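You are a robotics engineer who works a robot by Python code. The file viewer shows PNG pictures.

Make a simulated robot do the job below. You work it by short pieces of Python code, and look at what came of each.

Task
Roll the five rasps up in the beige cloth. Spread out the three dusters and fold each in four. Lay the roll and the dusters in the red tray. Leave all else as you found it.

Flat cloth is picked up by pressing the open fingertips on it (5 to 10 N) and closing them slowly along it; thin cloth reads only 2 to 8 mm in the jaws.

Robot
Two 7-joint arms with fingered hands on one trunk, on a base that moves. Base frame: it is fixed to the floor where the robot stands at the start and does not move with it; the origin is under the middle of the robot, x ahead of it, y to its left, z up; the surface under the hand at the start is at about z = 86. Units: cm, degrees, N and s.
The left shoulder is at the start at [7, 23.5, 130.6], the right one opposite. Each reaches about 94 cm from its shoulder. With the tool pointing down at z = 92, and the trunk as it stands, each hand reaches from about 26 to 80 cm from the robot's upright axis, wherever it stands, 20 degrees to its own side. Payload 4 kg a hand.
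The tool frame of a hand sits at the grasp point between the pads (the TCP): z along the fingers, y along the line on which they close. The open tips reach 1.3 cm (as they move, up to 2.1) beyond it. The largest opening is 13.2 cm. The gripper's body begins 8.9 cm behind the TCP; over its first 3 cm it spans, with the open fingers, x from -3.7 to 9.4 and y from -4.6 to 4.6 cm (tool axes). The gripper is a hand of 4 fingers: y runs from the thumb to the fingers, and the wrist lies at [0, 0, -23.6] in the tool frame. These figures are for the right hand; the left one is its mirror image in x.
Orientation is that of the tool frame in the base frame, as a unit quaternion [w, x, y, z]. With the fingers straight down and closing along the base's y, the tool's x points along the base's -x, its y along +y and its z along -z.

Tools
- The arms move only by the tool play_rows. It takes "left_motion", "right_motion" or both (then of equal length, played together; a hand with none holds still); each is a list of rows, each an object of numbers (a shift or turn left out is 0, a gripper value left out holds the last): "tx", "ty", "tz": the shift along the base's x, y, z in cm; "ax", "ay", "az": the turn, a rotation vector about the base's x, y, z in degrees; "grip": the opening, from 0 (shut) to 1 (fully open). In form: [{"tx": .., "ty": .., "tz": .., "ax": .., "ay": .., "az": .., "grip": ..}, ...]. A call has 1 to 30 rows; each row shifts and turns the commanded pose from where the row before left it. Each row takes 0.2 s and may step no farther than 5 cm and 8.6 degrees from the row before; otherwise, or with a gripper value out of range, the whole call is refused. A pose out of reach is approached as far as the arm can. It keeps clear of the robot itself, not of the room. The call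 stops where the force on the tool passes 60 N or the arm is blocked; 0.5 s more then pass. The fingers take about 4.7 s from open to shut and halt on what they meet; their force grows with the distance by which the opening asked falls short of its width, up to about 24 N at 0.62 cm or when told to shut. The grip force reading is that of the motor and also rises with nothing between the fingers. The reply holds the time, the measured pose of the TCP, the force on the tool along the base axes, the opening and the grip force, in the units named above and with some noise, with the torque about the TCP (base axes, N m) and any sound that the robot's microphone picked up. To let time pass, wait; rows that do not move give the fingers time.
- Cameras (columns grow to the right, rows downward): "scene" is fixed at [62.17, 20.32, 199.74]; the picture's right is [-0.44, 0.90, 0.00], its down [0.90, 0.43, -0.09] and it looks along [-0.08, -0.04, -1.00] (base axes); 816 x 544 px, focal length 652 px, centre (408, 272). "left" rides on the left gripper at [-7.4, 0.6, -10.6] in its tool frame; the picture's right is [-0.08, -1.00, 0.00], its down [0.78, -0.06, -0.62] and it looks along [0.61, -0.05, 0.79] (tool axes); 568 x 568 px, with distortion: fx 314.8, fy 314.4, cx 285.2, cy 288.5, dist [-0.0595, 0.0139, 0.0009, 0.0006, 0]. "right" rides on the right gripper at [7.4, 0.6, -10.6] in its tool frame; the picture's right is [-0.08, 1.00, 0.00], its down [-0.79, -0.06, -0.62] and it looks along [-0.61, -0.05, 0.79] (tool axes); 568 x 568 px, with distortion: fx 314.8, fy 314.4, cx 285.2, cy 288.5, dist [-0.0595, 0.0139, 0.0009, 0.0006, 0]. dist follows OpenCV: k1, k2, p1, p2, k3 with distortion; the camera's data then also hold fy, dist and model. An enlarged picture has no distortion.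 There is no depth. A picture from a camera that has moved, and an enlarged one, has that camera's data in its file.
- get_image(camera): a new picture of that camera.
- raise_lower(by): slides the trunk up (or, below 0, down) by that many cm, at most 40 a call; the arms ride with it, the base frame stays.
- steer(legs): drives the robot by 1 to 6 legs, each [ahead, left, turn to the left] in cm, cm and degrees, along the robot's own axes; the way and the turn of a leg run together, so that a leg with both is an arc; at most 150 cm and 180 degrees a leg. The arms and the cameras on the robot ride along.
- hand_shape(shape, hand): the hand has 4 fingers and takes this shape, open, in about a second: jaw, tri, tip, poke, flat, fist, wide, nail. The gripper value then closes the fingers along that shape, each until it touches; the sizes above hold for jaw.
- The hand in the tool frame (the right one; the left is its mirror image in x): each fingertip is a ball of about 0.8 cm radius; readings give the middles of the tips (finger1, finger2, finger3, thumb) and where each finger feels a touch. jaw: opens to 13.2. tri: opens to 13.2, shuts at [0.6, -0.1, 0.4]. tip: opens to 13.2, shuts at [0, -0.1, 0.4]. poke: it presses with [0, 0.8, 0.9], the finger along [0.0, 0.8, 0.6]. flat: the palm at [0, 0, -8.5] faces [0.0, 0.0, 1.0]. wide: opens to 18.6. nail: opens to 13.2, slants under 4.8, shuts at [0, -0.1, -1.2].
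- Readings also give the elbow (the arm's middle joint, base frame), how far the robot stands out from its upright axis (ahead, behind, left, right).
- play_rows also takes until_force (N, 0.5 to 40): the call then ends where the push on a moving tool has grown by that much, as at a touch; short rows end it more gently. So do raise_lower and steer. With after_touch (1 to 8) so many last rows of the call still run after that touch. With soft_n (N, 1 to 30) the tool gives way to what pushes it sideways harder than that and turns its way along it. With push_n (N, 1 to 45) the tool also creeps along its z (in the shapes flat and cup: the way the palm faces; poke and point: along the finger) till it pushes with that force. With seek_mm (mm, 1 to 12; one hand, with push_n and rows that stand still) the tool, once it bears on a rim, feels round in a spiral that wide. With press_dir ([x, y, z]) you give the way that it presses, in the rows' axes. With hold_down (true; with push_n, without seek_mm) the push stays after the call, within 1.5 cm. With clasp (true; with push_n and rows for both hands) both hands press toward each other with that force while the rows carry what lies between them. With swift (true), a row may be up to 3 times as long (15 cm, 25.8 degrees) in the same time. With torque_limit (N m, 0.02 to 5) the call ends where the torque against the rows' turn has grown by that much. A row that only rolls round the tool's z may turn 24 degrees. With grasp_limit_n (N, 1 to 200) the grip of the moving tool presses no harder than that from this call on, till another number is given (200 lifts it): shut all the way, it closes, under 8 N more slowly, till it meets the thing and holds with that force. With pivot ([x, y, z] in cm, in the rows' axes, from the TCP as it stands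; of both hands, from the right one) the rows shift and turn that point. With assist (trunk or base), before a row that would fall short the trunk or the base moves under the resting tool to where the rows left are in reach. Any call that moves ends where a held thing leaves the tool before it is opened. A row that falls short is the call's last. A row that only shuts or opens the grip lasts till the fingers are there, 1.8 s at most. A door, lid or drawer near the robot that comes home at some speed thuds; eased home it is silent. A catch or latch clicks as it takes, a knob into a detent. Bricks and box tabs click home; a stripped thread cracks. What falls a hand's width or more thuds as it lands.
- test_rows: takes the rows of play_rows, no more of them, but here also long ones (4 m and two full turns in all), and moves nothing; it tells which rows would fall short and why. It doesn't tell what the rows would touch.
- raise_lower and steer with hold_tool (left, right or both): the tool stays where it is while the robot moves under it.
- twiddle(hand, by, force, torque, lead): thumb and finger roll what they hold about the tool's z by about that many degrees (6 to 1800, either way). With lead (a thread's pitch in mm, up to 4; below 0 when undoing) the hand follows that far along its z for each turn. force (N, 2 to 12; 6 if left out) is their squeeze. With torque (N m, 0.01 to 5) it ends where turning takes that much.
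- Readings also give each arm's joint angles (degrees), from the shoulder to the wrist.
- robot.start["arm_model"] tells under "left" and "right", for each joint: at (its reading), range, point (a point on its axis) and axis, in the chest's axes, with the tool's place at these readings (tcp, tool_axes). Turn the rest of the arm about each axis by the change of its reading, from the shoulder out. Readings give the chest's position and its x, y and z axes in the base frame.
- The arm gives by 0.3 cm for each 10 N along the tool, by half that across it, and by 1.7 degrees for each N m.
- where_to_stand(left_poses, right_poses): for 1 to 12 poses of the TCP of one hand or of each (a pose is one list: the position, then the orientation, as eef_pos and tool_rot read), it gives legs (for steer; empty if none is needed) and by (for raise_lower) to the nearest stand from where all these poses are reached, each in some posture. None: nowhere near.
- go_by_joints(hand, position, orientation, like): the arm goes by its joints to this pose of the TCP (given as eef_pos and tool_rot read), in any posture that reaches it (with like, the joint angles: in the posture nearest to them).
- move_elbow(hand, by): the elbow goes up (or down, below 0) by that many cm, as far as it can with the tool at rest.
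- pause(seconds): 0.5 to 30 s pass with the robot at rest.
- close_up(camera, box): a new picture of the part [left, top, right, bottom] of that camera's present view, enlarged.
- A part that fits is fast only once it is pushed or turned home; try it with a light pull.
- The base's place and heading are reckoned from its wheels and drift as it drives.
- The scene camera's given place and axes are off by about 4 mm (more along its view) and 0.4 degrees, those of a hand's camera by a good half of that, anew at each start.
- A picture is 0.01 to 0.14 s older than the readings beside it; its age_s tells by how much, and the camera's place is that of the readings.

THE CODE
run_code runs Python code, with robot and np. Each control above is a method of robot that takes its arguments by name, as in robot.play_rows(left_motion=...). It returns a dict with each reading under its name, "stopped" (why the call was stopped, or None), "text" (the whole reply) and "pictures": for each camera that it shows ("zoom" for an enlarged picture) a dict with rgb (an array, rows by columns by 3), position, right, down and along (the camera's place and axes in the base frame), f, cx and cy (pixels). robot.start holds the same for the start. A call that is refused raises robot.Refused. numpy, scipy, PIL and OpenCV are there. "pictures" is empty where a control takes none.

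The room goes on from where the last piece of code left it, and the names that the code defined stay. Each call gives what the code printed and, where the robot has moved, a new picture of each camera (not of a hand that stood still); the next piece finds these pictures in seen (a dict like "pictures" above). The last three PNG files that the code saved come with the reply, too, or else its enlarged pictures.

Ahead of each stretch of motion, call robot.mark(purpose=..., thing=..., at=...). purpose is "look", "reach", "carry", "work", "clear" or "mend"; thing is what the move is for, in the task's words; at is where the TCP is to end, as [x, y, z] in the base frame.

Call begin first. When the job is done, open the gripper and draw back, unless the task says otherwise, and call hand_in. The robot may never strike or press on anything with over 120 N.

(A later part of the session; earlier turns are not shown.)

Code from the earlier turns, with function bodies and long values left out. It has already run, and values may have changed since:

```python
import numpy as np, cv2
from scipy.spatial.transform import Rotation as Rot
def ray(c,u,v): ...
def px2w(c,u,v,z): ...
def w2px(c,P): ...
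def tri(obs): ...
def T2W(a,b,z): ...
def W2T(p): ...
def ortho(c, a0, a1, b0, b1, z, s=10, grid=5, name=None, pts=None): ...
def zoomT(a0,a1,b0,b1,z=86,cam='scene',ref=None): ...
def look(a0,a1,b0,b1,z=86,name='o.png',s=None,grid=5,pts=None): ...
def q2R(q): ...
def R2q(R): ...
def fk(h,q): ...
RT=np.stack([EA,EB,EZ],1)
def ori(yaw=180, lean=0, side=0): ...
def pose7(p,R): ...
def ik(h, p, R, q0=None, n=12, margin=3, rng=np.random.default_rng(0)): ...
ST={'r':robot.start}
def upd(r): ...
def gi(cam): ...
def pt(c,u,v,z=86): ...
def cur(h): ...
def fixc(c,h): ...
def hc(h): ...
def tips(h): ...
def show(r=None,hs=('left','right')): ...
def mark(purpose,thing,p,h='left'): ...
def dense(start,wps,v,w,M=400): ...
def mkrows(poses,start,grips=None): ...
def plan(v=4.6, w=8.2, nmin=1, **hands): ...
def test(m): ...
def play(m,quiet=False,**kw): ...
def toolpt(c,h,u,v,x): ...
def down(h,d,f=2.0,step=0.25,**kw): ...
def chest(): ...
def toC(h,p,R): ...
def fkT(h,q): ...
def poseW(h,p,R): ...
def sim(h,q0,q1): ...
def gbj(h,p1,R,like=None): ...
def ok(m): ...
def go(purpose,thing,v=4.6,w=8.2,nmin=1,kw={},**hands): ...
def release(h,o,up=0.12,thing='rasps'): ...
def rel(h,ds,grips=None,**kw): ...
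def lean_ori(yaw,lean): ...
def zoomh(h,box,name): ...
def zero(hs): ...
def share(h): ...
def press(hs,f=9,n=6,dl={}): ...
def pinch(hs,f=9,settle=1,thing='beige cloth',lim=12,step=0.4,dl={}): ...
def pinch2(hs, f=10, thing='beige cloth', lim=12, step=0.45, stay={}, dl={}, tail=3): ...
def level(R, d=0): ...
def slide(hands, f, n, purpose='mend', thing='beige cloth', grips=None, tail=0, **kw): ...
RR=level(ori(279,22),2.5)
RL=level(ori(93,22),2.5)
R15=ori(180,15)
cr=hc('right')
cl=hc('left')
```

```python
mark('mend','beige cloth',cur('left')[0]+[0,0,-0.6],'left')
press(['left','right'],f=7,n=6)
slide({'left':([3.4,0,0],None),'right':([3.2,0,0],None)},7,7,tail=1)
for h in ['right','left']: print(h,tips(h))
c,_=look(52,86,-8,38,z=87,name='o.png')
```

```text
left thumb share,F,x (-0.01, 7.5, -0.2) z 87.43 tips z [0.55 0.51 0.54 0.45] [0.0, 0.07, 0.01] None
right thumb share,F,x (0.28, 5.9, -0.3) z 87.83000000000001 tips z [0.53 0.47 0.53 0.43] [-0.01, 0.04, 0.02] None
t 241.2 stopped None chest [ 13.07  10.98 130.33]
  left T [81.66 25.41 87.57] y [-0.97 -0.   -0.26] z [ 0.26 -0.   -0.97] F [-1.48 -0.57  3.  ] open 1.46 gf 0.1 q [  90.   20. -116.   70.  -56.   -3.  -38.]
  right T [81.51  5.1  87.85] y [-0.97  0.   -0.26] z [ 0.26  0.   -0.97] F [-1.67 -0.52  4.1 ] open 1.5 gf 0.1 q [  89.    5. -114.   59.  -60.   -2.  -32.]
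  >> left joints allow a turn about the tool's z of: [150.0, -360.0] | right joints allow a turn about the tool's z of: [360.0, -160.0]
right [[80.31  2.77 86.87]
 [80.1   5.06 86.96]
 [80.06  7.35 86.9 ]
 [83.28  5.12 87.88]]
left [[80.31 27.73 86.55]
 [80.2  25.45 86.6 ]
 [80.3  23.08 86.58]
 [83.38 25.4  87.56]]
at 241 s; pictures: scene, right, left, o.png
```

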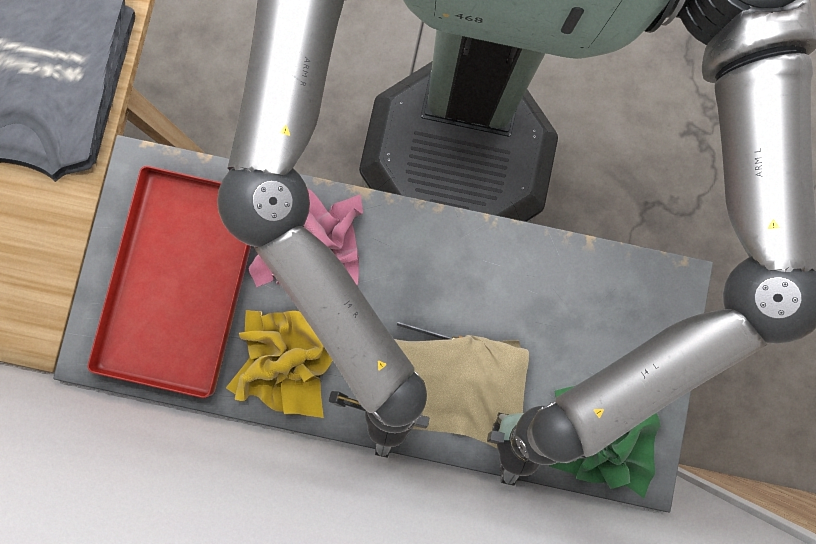

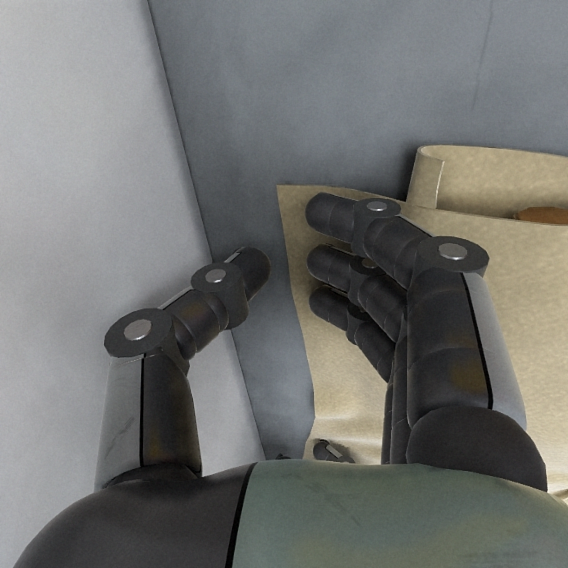

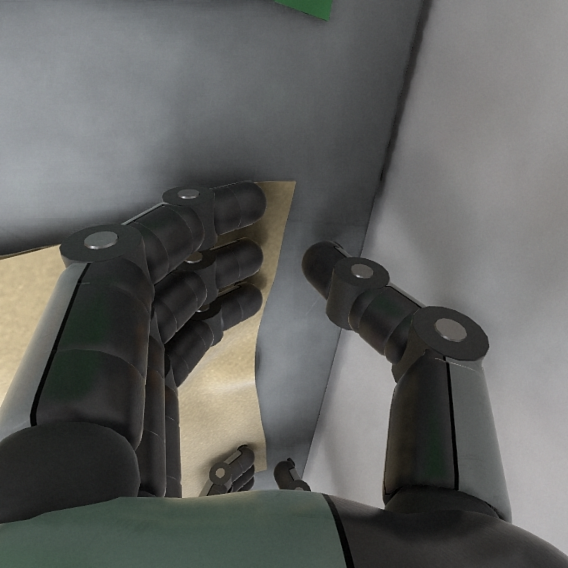

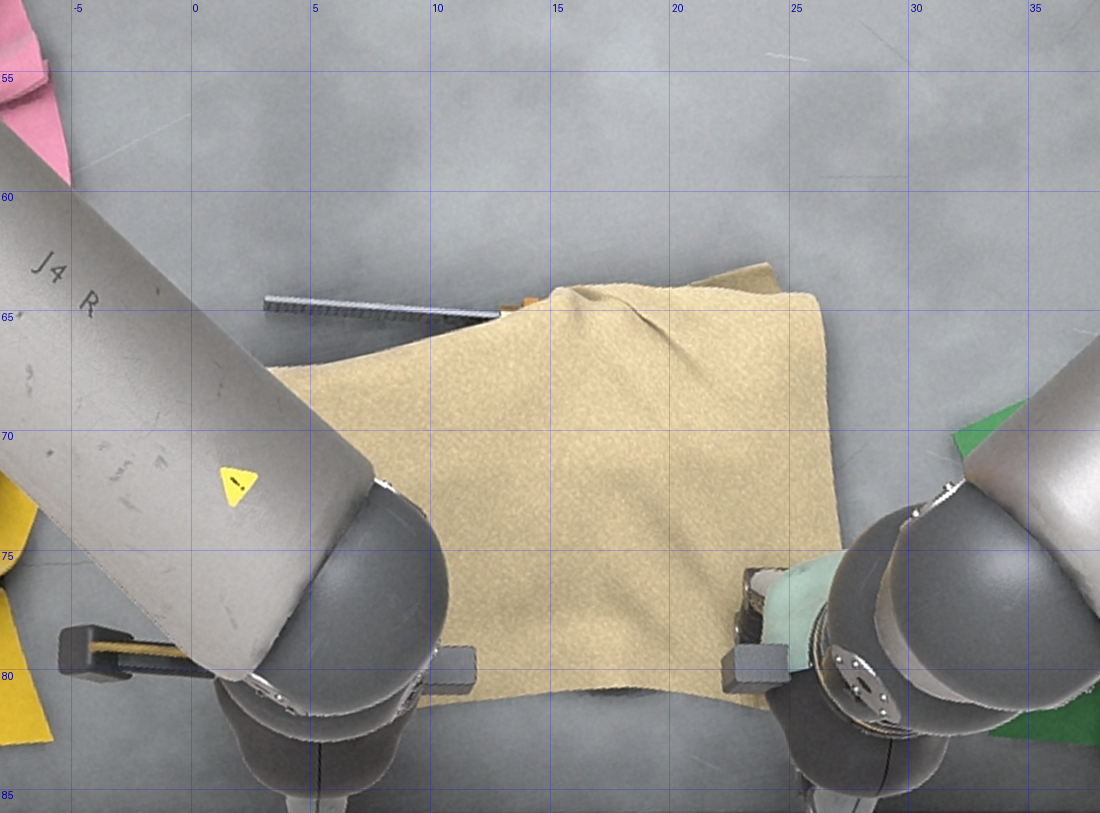

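```python
go('mend','beige cloth',v=1.0,w=3,right=[((81.3,5.1,88.9),ori(180,13),3.2),((78.8,5.1,88.9),ori(180,0),3.2)],left=[((81.4,25.4,88.7),ori(180,13),3.2),((78.8,25.4,88.7),ori(180,0),3.2)])
for h in ['right','left']: print(h,tips(h))
zero(['left','right'])
cr=hc('right');cl=hc('left')
a=ortho(cr,68,85,-3,15,86.2,s=40,grid=1,pts=list(tips('right')),name='r.png')
a=ortho(cl,68,85,15,33,86.2,s=40,grid=1,pts=list(tips('left')),name='l.png')
```

```text
t 243.3 stopped None chest [ 13.27  10.99 130.34]
  right T [79.02  5.09 88.78] y [-1.  0. -0.] z [ 0. -0. -1.] F [-0.34 -0.12  0.3 ] open 3.18 gf 0.0 q [  88.   -5. -117.   39.  -71.   19.  -42.]
  left T [78.88 25.4  88.52] y [-1.   -0.   -0.01] z [ 0.01 -0.   -1.  ] F [-0.58  0.14 -0.2 ] open 3.2 gf 0.0 q [  91.   14. -117.   58.  -67.   14.  -44.]
  >> left joints allow a turn about the tool's z of: [140.0, -230.0] | right joints allow a turn about the tool's z of: [240.0, -150.0]
right [[76.66  2.79 88.33]
 [76.6   5.17 88.31]
 [76.71  7.34 88.3 ]
 [81.69  5.05 88.42]]
left [[76.39 27.6  87.97]
 [76.48 25.42 87.98]
 [76.46 23.05 87.99]
 [81.37 25.37 88.05]]
at 243 s; pictures: scene, right, left, r.png, l.png
```

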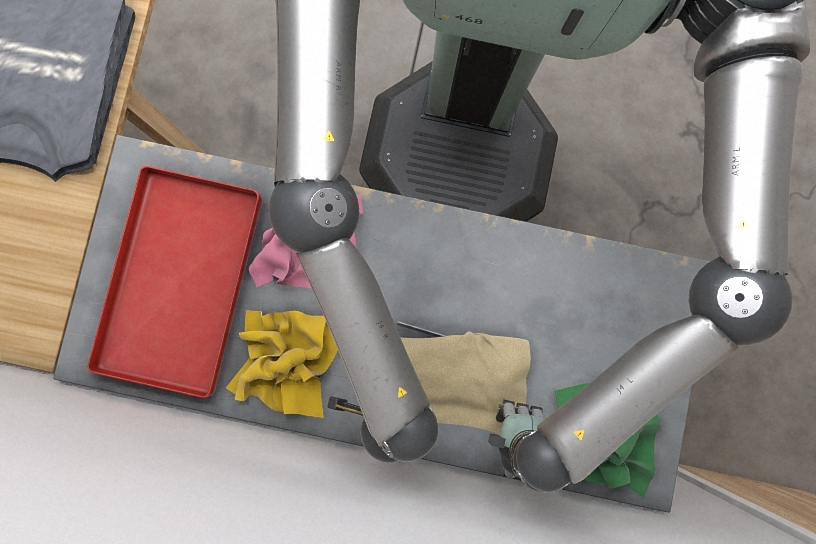

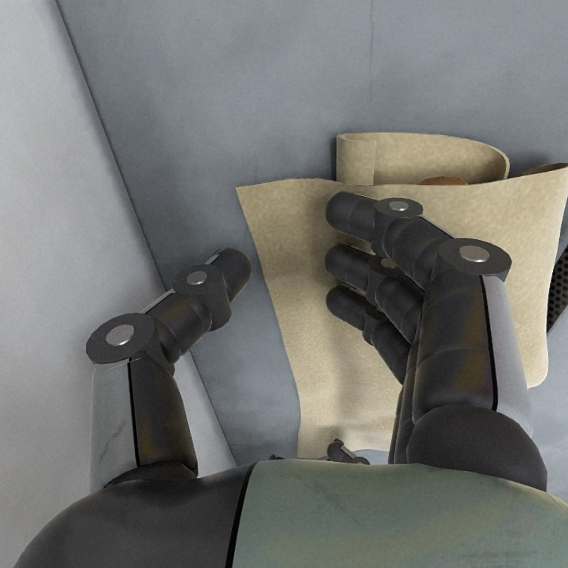

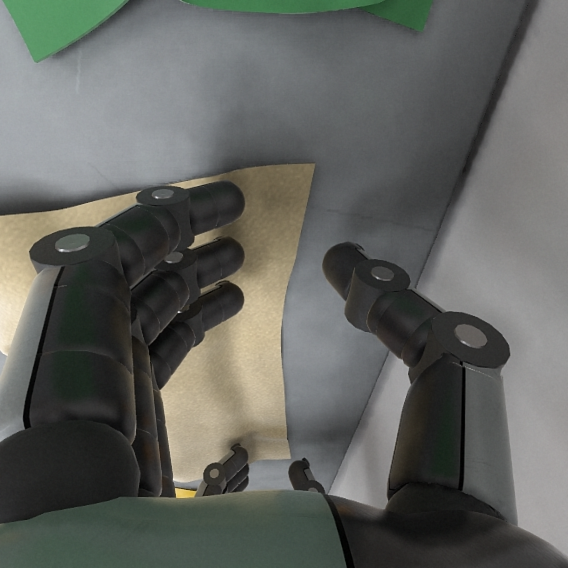

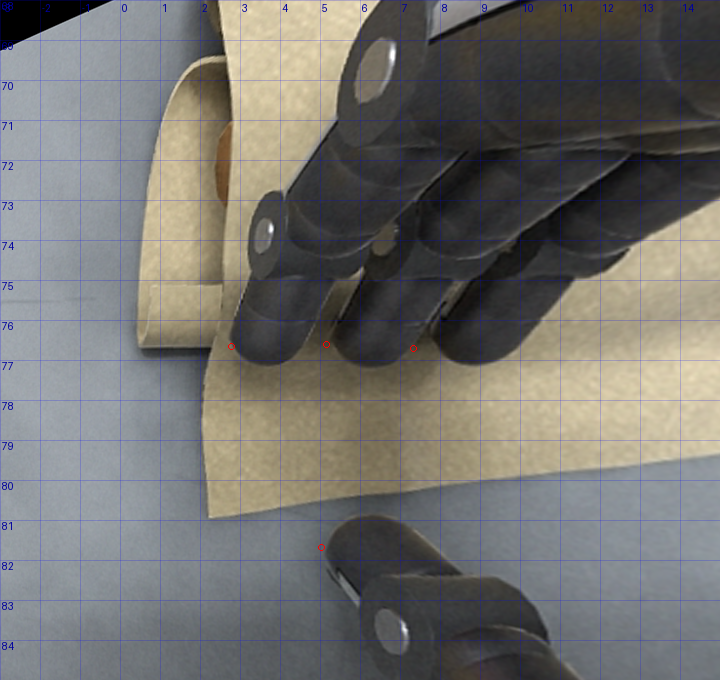

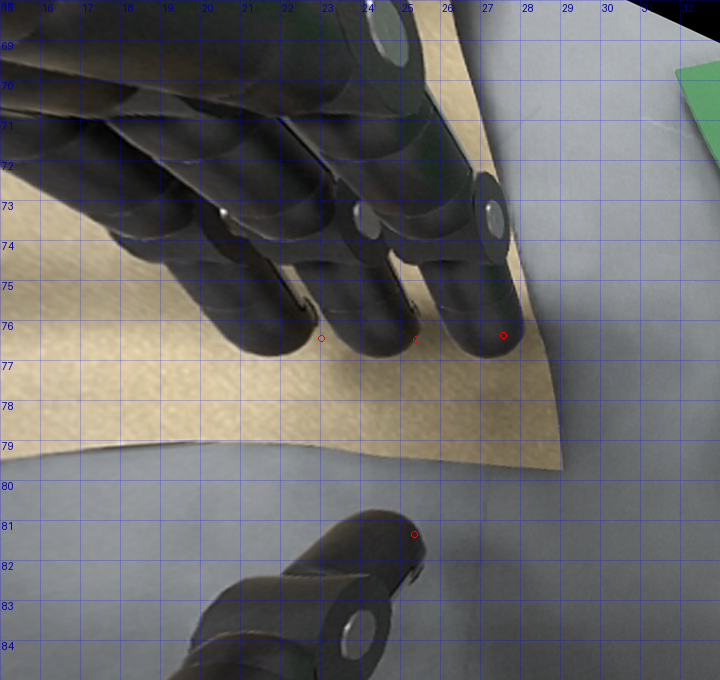

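```python
Rm=ori(180,-2)
go('mend','beige cloth',v=0.5,w=2,nmin=7,right=[((78.75,4.7,88.7),Rm,0.5),((78.6,4.6,87.95),Rm,0.5)],left=[((77.7,25.7,88.5),Rm,0.5),((77.5,25.8,87.75),Rm,0.5)])
for h in ['right','left']: print(h,tips(h))
zero(['left','right'])
cr=hc('right');cl=hc('left')
a=ortho(cr,68,85,-3,15,86.2,s=40,grid=1,pts=list(tips('right')),name='r.png')
a=ortho(cl,68,85,15,33,86.2,s=40,grid=1,pts=list(tips('left')),name='l.png')
```

```text
t 246.2 stopped None chest [ 13.27  10.96 130.34]
  right T [78.39  4.45 87.96] y [-1.    0.    0.04] z [-0.04  0.   -1.  ] F [-0.19 -0.37  0.2 ] open 0.37 gf 0.1 q [  87.   -6. -118.   36.  -72.   22.  -44.]
  left T [77.56 25.8  87.81] y [-1.   -0.    0.04] z [-0.04 -0.   -1.  ] F [-0.22 -0.05 -0.1 ] open 0.49 gf 0.1 q [  90.   14. -117.   57.  -69.   16.  -45.]
  >> left joints allow a turn about the tool's z of: [140.0, -230.0] | right joints allow a turn about the tool's z of: [240.0, -150.0]
right [[77.25  2.12 87.36]
 [77.35  4.46 87.46]
 [77.23  6.71 87.41]
 [79.58  4.44 87.6 ]]
left [[76.59 28.14 87.34]
 [76.48 25.76 87.35]
 [76.49 23.57 87.33]
 [78.77 25.87 87.52]]
at 246 s; pictures: scene, right, left, r.png, l.png
```

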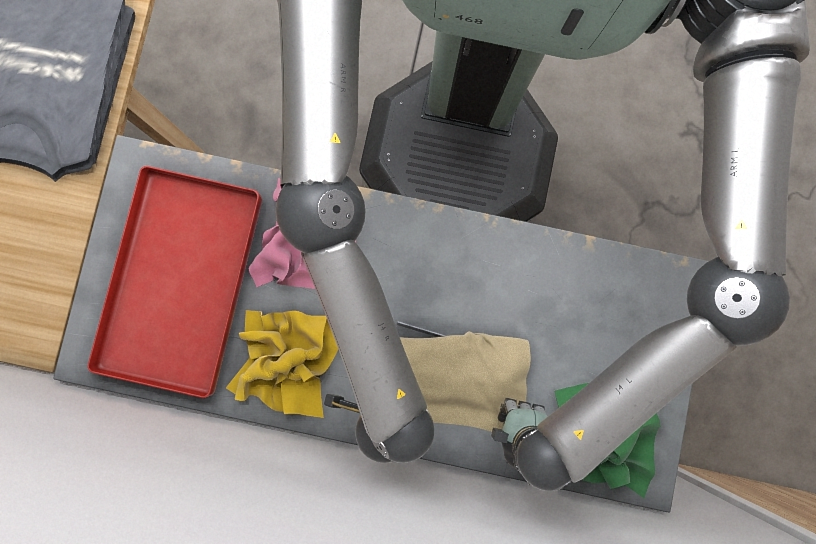

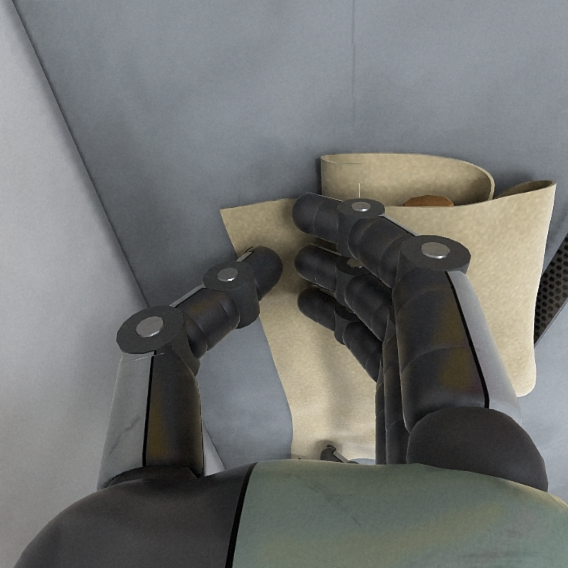

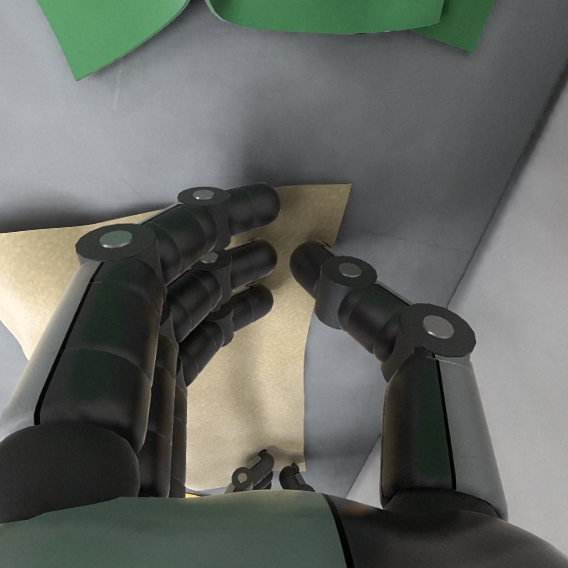

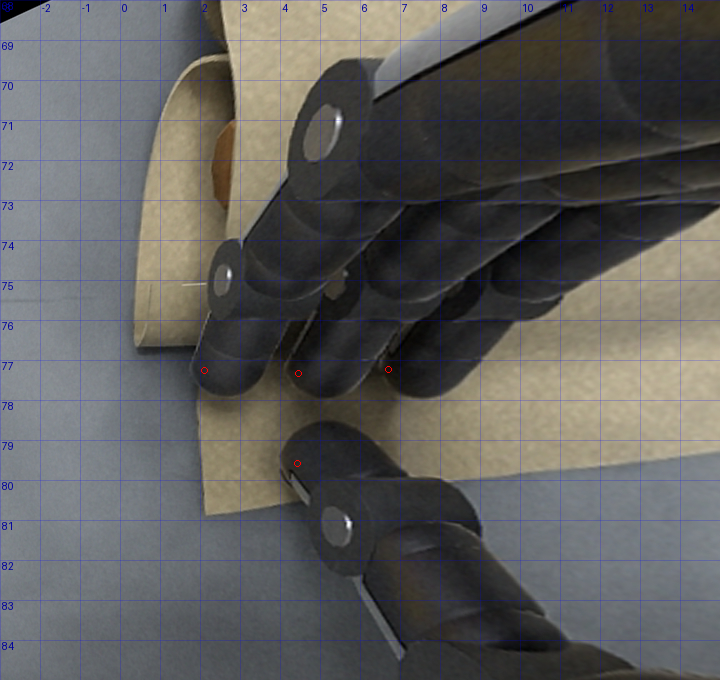

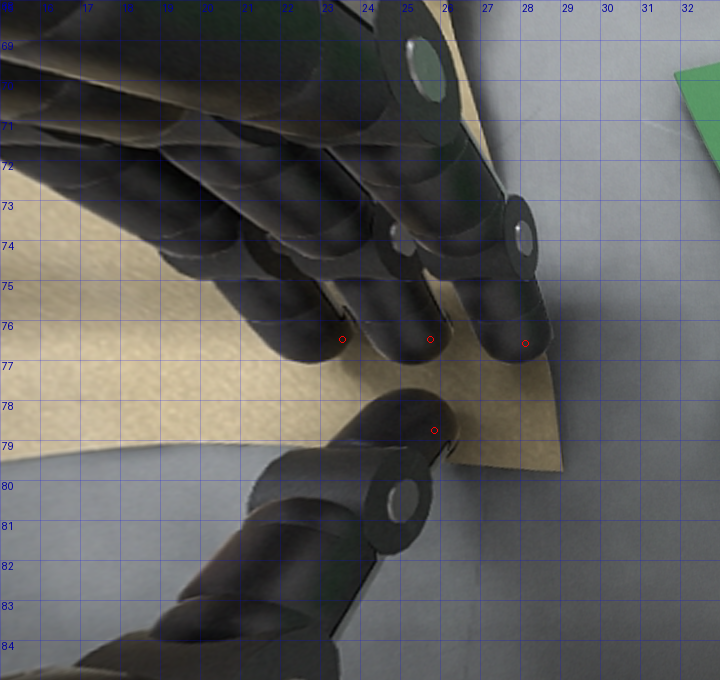

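```python
mark('mend','beige cloth',cur('left')[0]+[1.2,0,-0.5],'left')
press(['left','right'],f=7,n=6,dl={'left':3.0,'right':3.0})
for h in ['right','left']: print(h,tips(h),cur(h)[1][:,2])
```

```text
left thumb share,F,x (0.93, 8.6, -0.0) z 87.26 tips z [0.5  0.5  0.53 0.3 ] [0.03, -0.13, 0.01] None
right thumb share,F,x (1.4, 7.7, 0.8) z 87.35000000000001 tips z [0.64 0.54 0.59 0.33] [0.03, -0.17, 0.0] None
right [[77.35  2.2  86.81]
 [77.45  4.54 86.9 ]
 [77.33  6.79 86.86]
 [79.56  4.52 86.93]] [-0.09 -0.   -1.  ]
left [[76.61 28.12 86.85]
 [76.5  25.74 86.85]
 [76.51 23.55 86.82]
 [78.64 25.77 86.87]] [-0.09  0.   -1.  ]
at 248 s; pictures: scene, right, left
```

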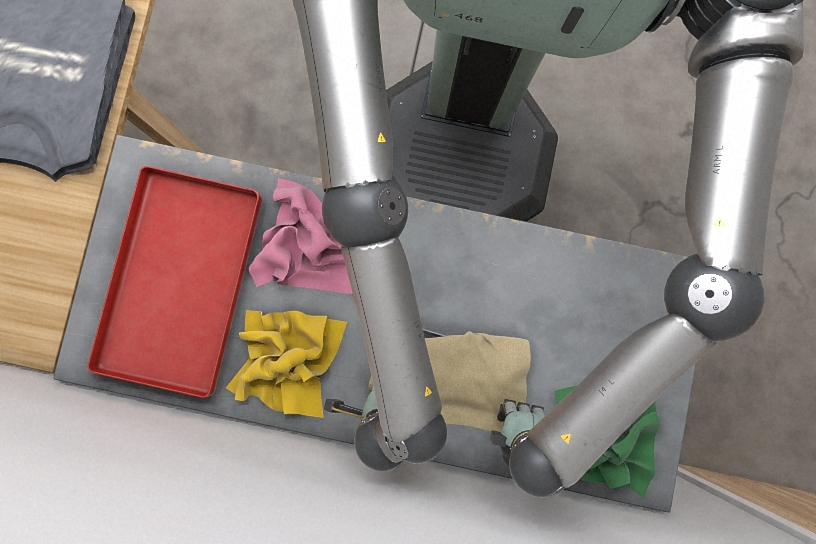

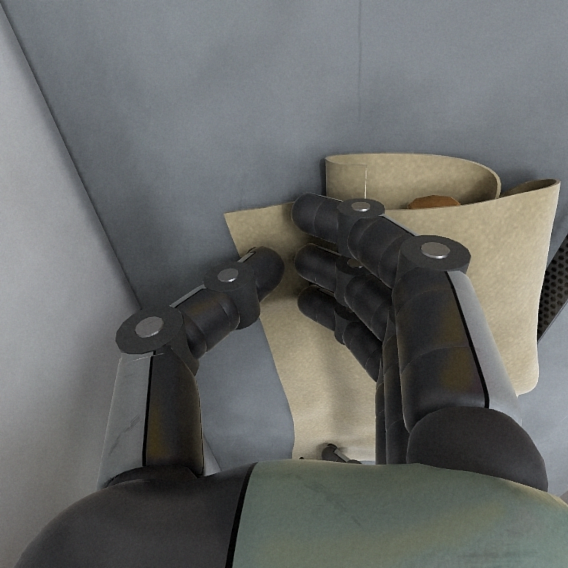

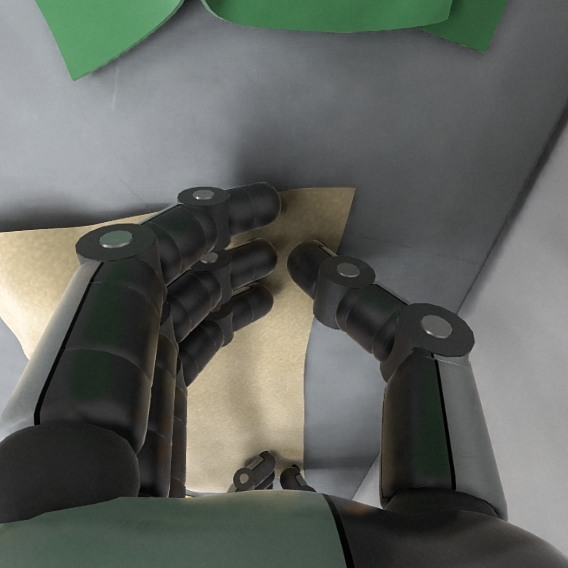

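```python
m={}
for h in ['left','right']:
    w=RT@np.array([1.2/6,0,0]);ax=RT@np.array([0,-1.,0])
    rows=[dict(tx=float(w[0]),ty=float(w[1]),ax=float(ax[0]*0.3),ay=float(ax[1]*0.3),grip=float(g/13.2)) for g in np.linspace(1.3,3.3,6)]+[{'tz':0}]*2
    m[h+'_motion']=rows
r=upd(robot.play_rows(**m,push_n=8,hold_down=True));show()
for h in ['right','left']: print(h,share(h),tips(h),cur(h)[1][:,2])
cr=hc('right');cl=hc('left')
a=ortho(cr,68,85,-3,15,86.2,s=40,grid=1,pts=list(tips('right')),name='r.png')
a=ortho(cl,68,85,15,33,86.2,s=40,grid=1,pts=list(tips('left')),name='l.png')
```

```text
t 250.0 stopped None chest [ 13.2   11.   130.32]
  left T [78.86 25.83 87.01] y [-1.   -0.    0.06] z [-0.06 -0.   -1.  ] F [ 0.68 -0.58  2.7 ] open 2.91 gf 7.7 q [  89.    9. -119.   47.  -69.   21.  -49.]
  right T [79.65  4.6  87.17] y [-1.    0.    0.05] z [-0.05  0.   -1.  ] F [-2.18 -0.09  5.1 ] open 3.03 gf 9.7 q [  84.  -15. -135.   20.  -68.   40.  -46.]
  >> left_mean force: [-1.46, -0.41, 7.53] | left_still pressing with: 8 | right_mean force: [-2.19, -0.28, 7.85] | right_still pressing with: 8 | left joints allow a turn about the tool's z of: [140.0, -240.0] | right joints allow a turn about the tool's z of: [220.0, -140.0]
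right (0.71, 4.8, -0.7) [[77.85  2.24 86.87]
 [77.31  4.62 86.8 ]
 [77.84  6.8  86.9 ]
 [81.73  4.6  86.96]] [-0.05  0.   -1.  ]
left (0.03, 2.8, -2.0) [[77.11 28.11 86.7 ]
 [77.02 25.85 86.7 ]
 [77.18 23.53 86.66]
 [80.86 25.82 86.87]] [-0.06 -0.   -1.  ]
at 250 s; pictures: scene, right, left, r.png, l.png
```

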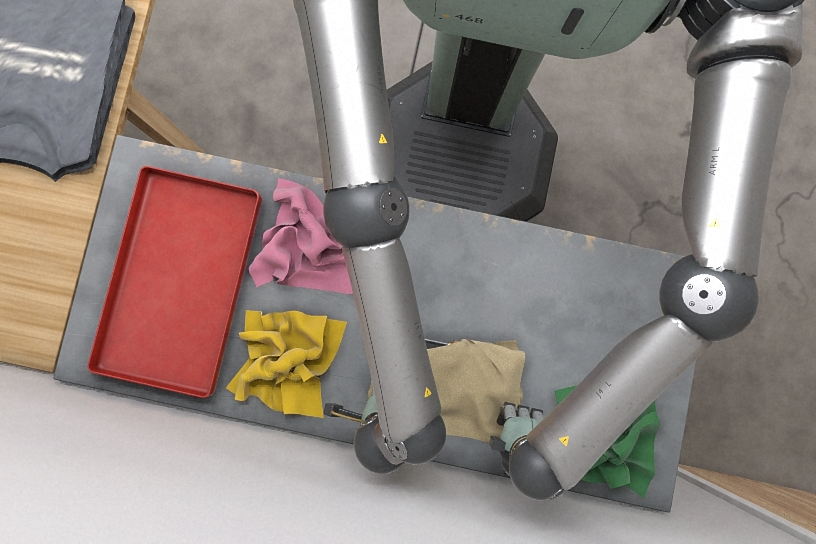

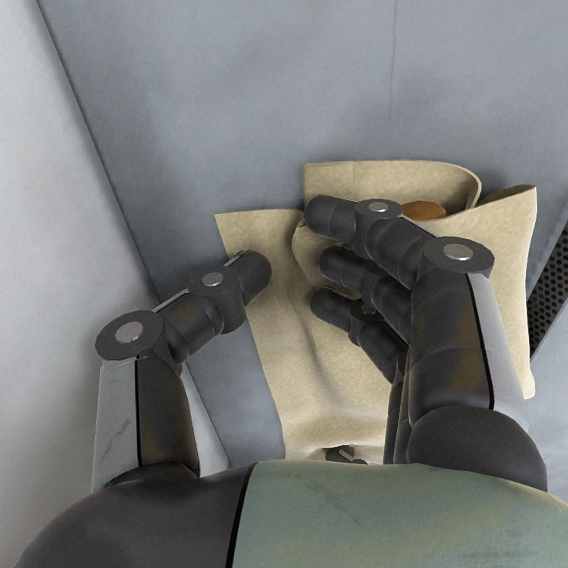

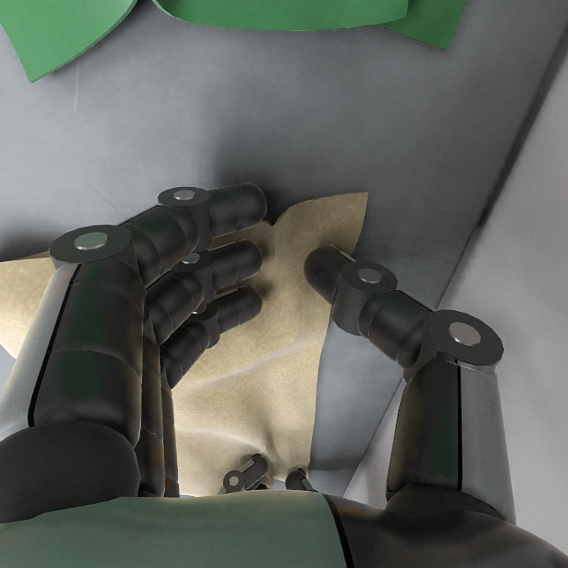

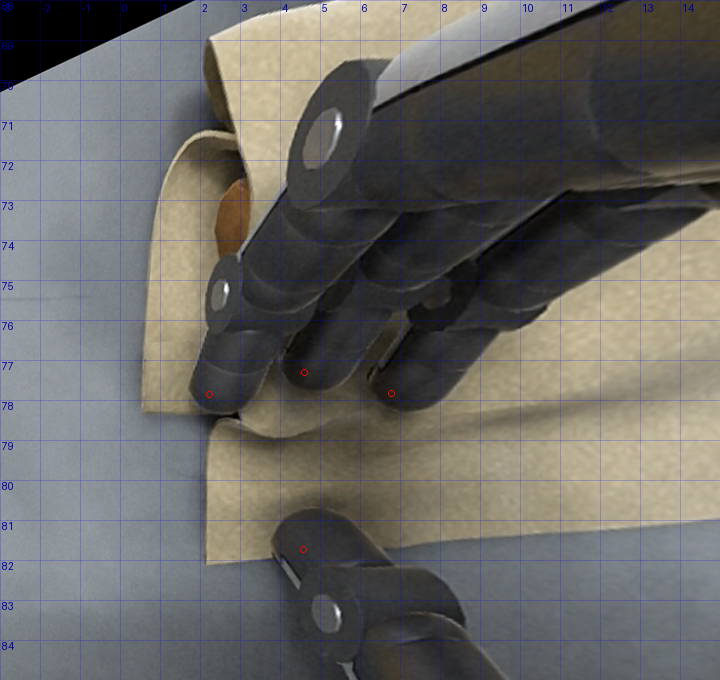

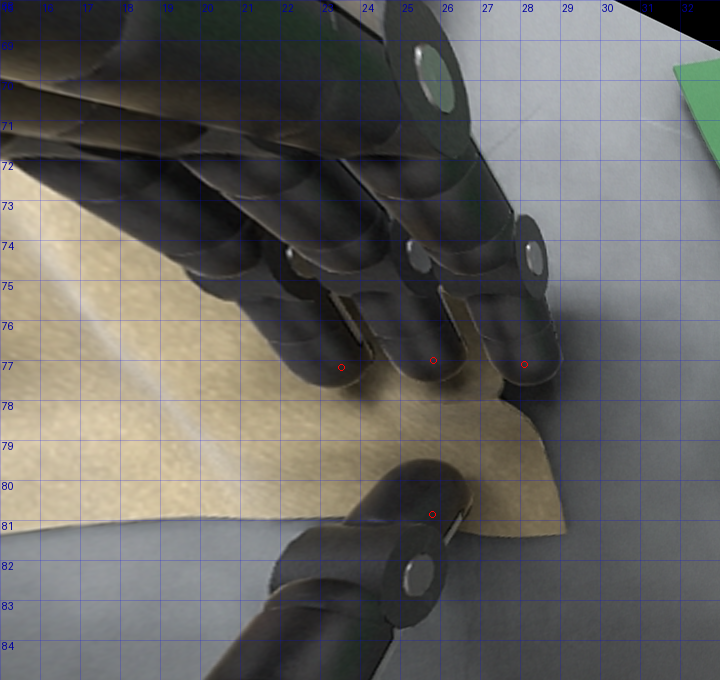

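```python
pinch2(['left','right'],f=11,stay={'left':-1,'right':-1},dl={'left':0,'right':0},lim=13,step=0.35)
zoomh('left',[160,140,400,380],'l.png');zoomh('right',[160,140,400,380],'r.png')
```

```text
t 252.9 stopped None chest [ 12.97  10.96 130.36]
  left T [77.41 25.8  86.92] y [-1.   -0.    0.06] z [-0.06 -0.   -1.  ] F [ 1.24  0.01 12.  ] open 0.82 gf 13.4 q [  89.   12. -118.   53.  -69.   18.  -46.]
  right T [78.16  4.64 87.1 ] y [-1.   -0.    0.06] z [-0.06  0.   -1.  ] F [ 1.18  0.64 11.2 ] open 1.0 gf 12.8 q [  84.  -10. -119.   25.  -74.   24.  -50.]
  >> left_mean force: [1.88, 0.33, 10.68] | right_mean force: [0.8, 0.96, 10.52] | left joints allow a turn about the tool's z of: [140.0, -230.0] | right joints allow a turn about the tool's z of: [230.0, -150.0]
left [[-2.29, 0.5, 0.33], [0.06, 0.82, 0.28], [2.34, 0.44, 0.35], [0.03, -0.78, 0.03]]
right [[2.37, 0.51, 0.34], [0.0, 0.96, 0.27], [-2.3, 0.67, 0.2], [-0.09, -0.66, 0.03]]
at 253 s; pictures: scene, right, left, l.png, r.png
```

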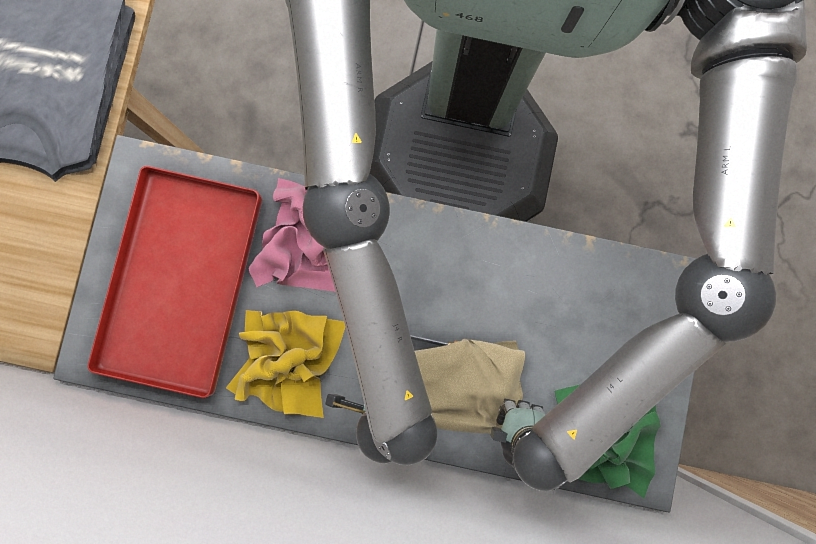

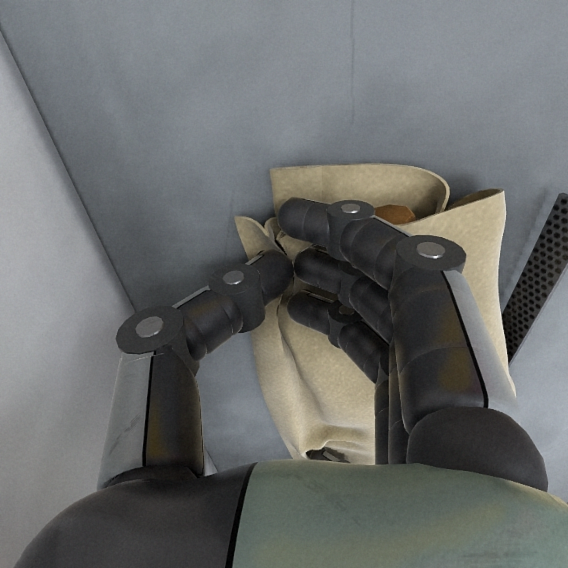

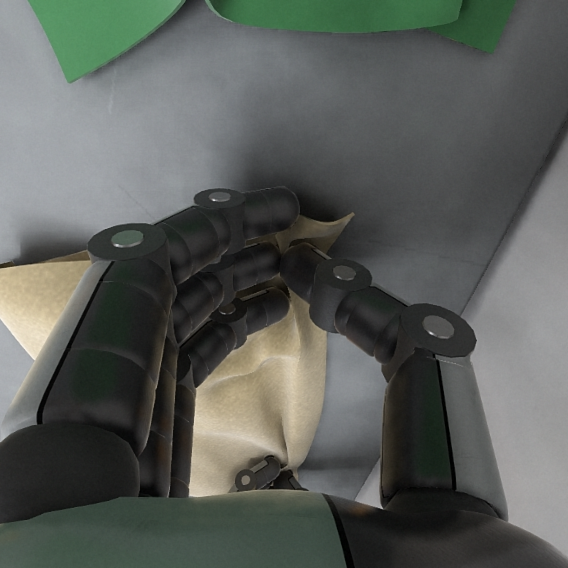

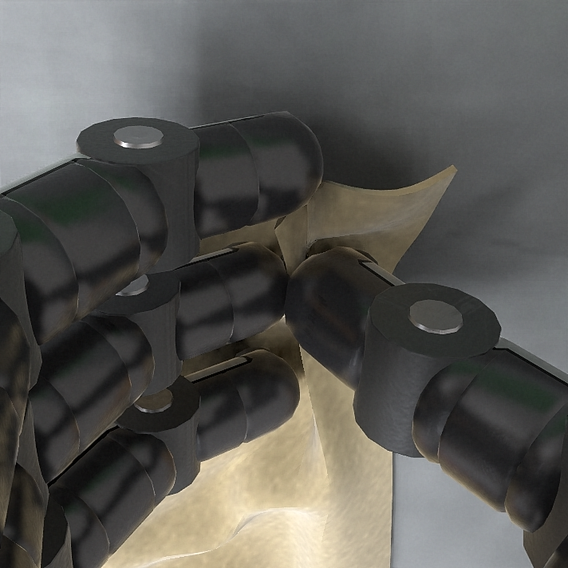

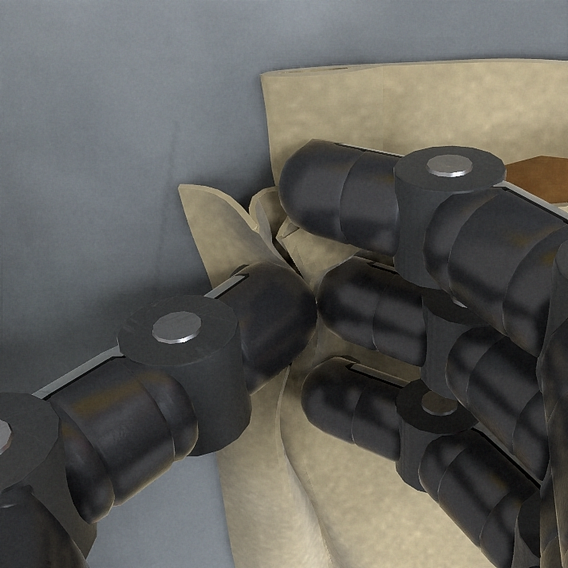

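```python
pl=cur('left')[0];pr=cur('right')[0]
go('mend','beige cloth',v=0.8,w=2,left=[(pl+[-1.0,0,3.2],ori(180,0))],right=[(pr+[-1.0,0,3.2],ori(180,0))])
print(ST['r']['left_fingertips'],ST['r']['right_fingertips'])
zoomh('left',[120,100,440,420],'l.png');zoomh('right',[120,100,440,420],'r.png')
```

```text
t 255.5 stopped stopped in row 6 (left hand): the held thing left the tool; the commanded pose is now the measured one chest [ 13.2   11.   130.36]
  left T [76.45 25.91 89.12] y [-1.    0.    0.01] z [-0.01  0.   -1.  ] F [-0.03  0.32 -0.4 ] open 0.0 gf 10.2 q [  92.   18. -115.   66.  -69.   12.  -41.]
  right T [77.19  4.54 89.36] y [-1.    0.    0.01] z [-0.01 -0.   -1.  ] F [-0.53 -0.08  0.5 ] open 0.0 gf 12.9 q [  89.    1. -111.   48.  -73.   13.  -40.]
  >> left joints allow a turn about the tool's z of: [150.0, -220.0] | right joints allow a turn about the tool's z of: [220.0, -160.0] | stopped in row 6 (left hand): the held thing left the tool; the commanded pose is now the measured one
[[-2.33, -0.01, 0.23], [-0.02, 0.91, 0.54], [2.32, -0.02, 0.26], [0.03, -0.46, -0.05]] [[2.31, 0.05, 0.33], [-0.07, 1.16, 0.64], [-2.3, 0.05, 0.36], [-0.03, -0.44, 0.14]]
at 256 s; pictures: scene, right, left, l.png, r.png
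```

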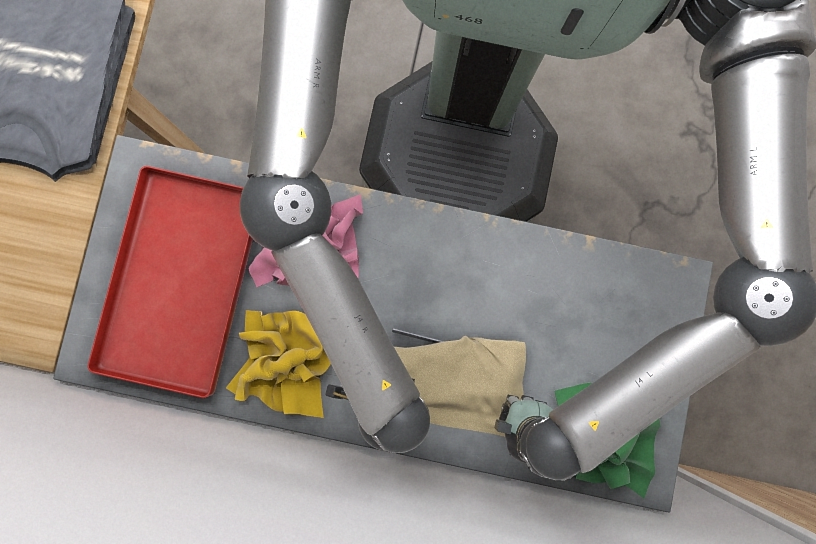

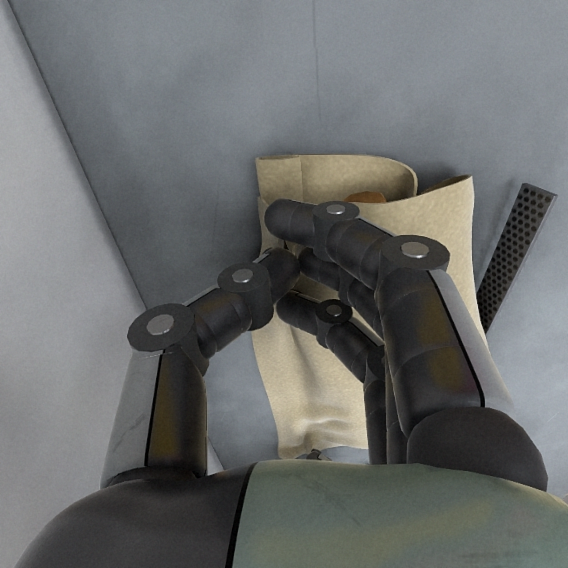

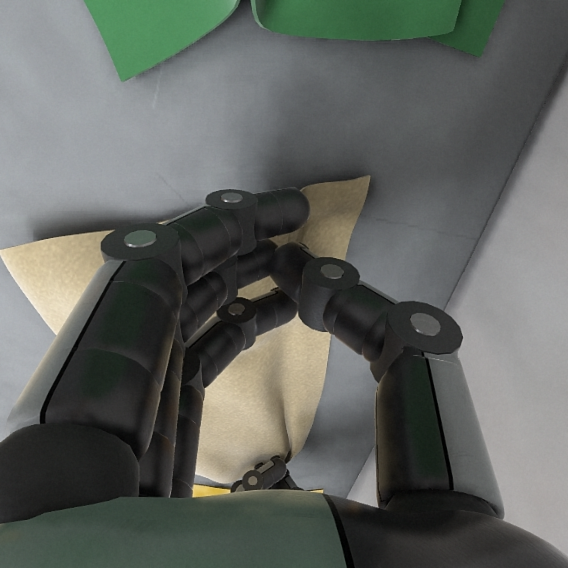

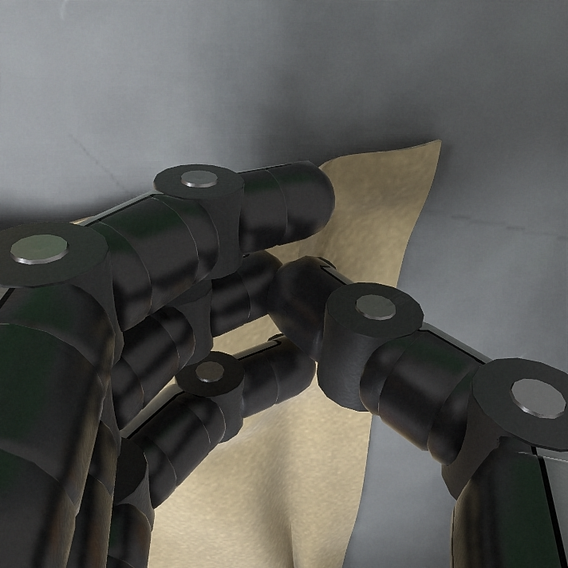

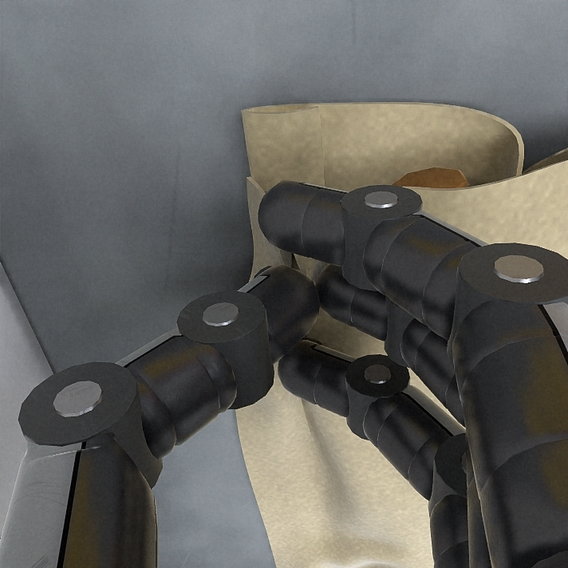

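```python
zoomh('left',[200,380,340,520],'l.png');zoomh('right',[230,360,370,500],'r.png')
c,_=look(60,86,-4,34,z=87,name='o.png')
```

```text
at 256 s; pictures: l.png, r.png, o.png
```

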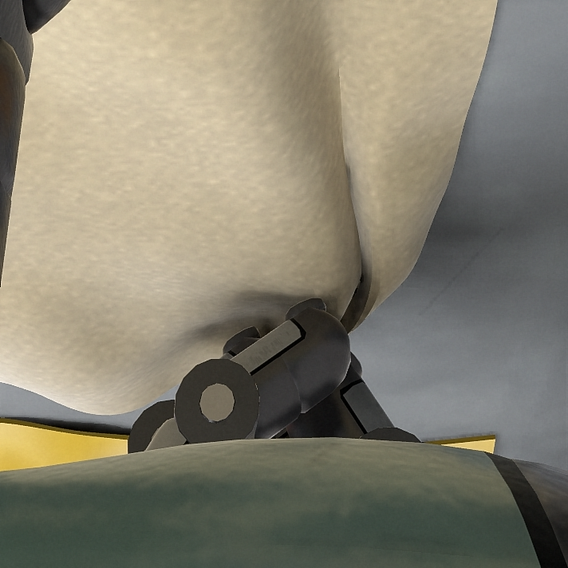

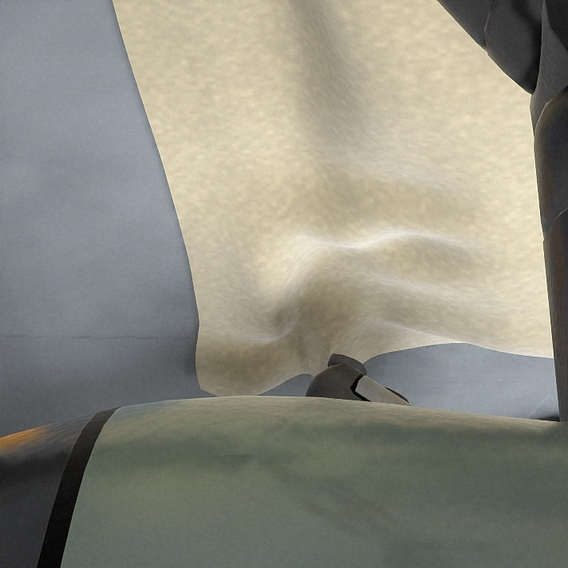

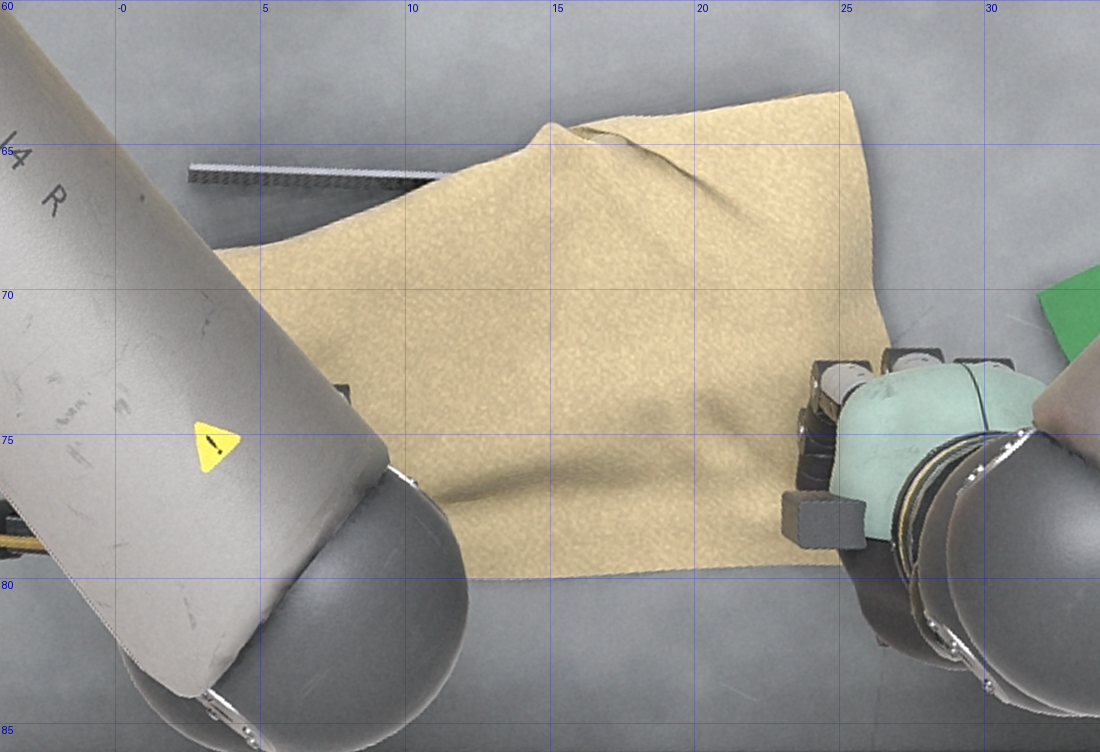

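```python
pl=cur('left')[0];pr=cur('right')[0]
go('mend','beige cloth',v=1.2,w=2,left=[(pl+[-2.0,0,3.5],ori(180,0))],right=[(pr+[-2.0,0,3.3],ori(180,0))])
```

```text
t 258.1 stopped None chest [ 13.23  10.99 130.29]
  left T [74.48 25.94 92.61] y [-1.  0.  0.] z [-0.  0. -1.] F [-0.44 -0.1  -0.3 ] open 0.0 gf 3.4 q [  96.   22. -112.   75.  -72.   10.  -37.]
  right T [75.34  4.66 92.7 ] y [-1.  0.  0.] z [-0.  0. -1.] F [-0.1   0.02  0.3 ] open 0.0 gf 12.9 q [  96.    5. -114.   62.  -71.   16.  -31.]
  >> left joints allow a turn about the tool's z of: [150.0, -210.0] | right joints allow a turn about the tool's z of: [210.0, -160.0]
at 258 s; pictures: scene, right, left
```

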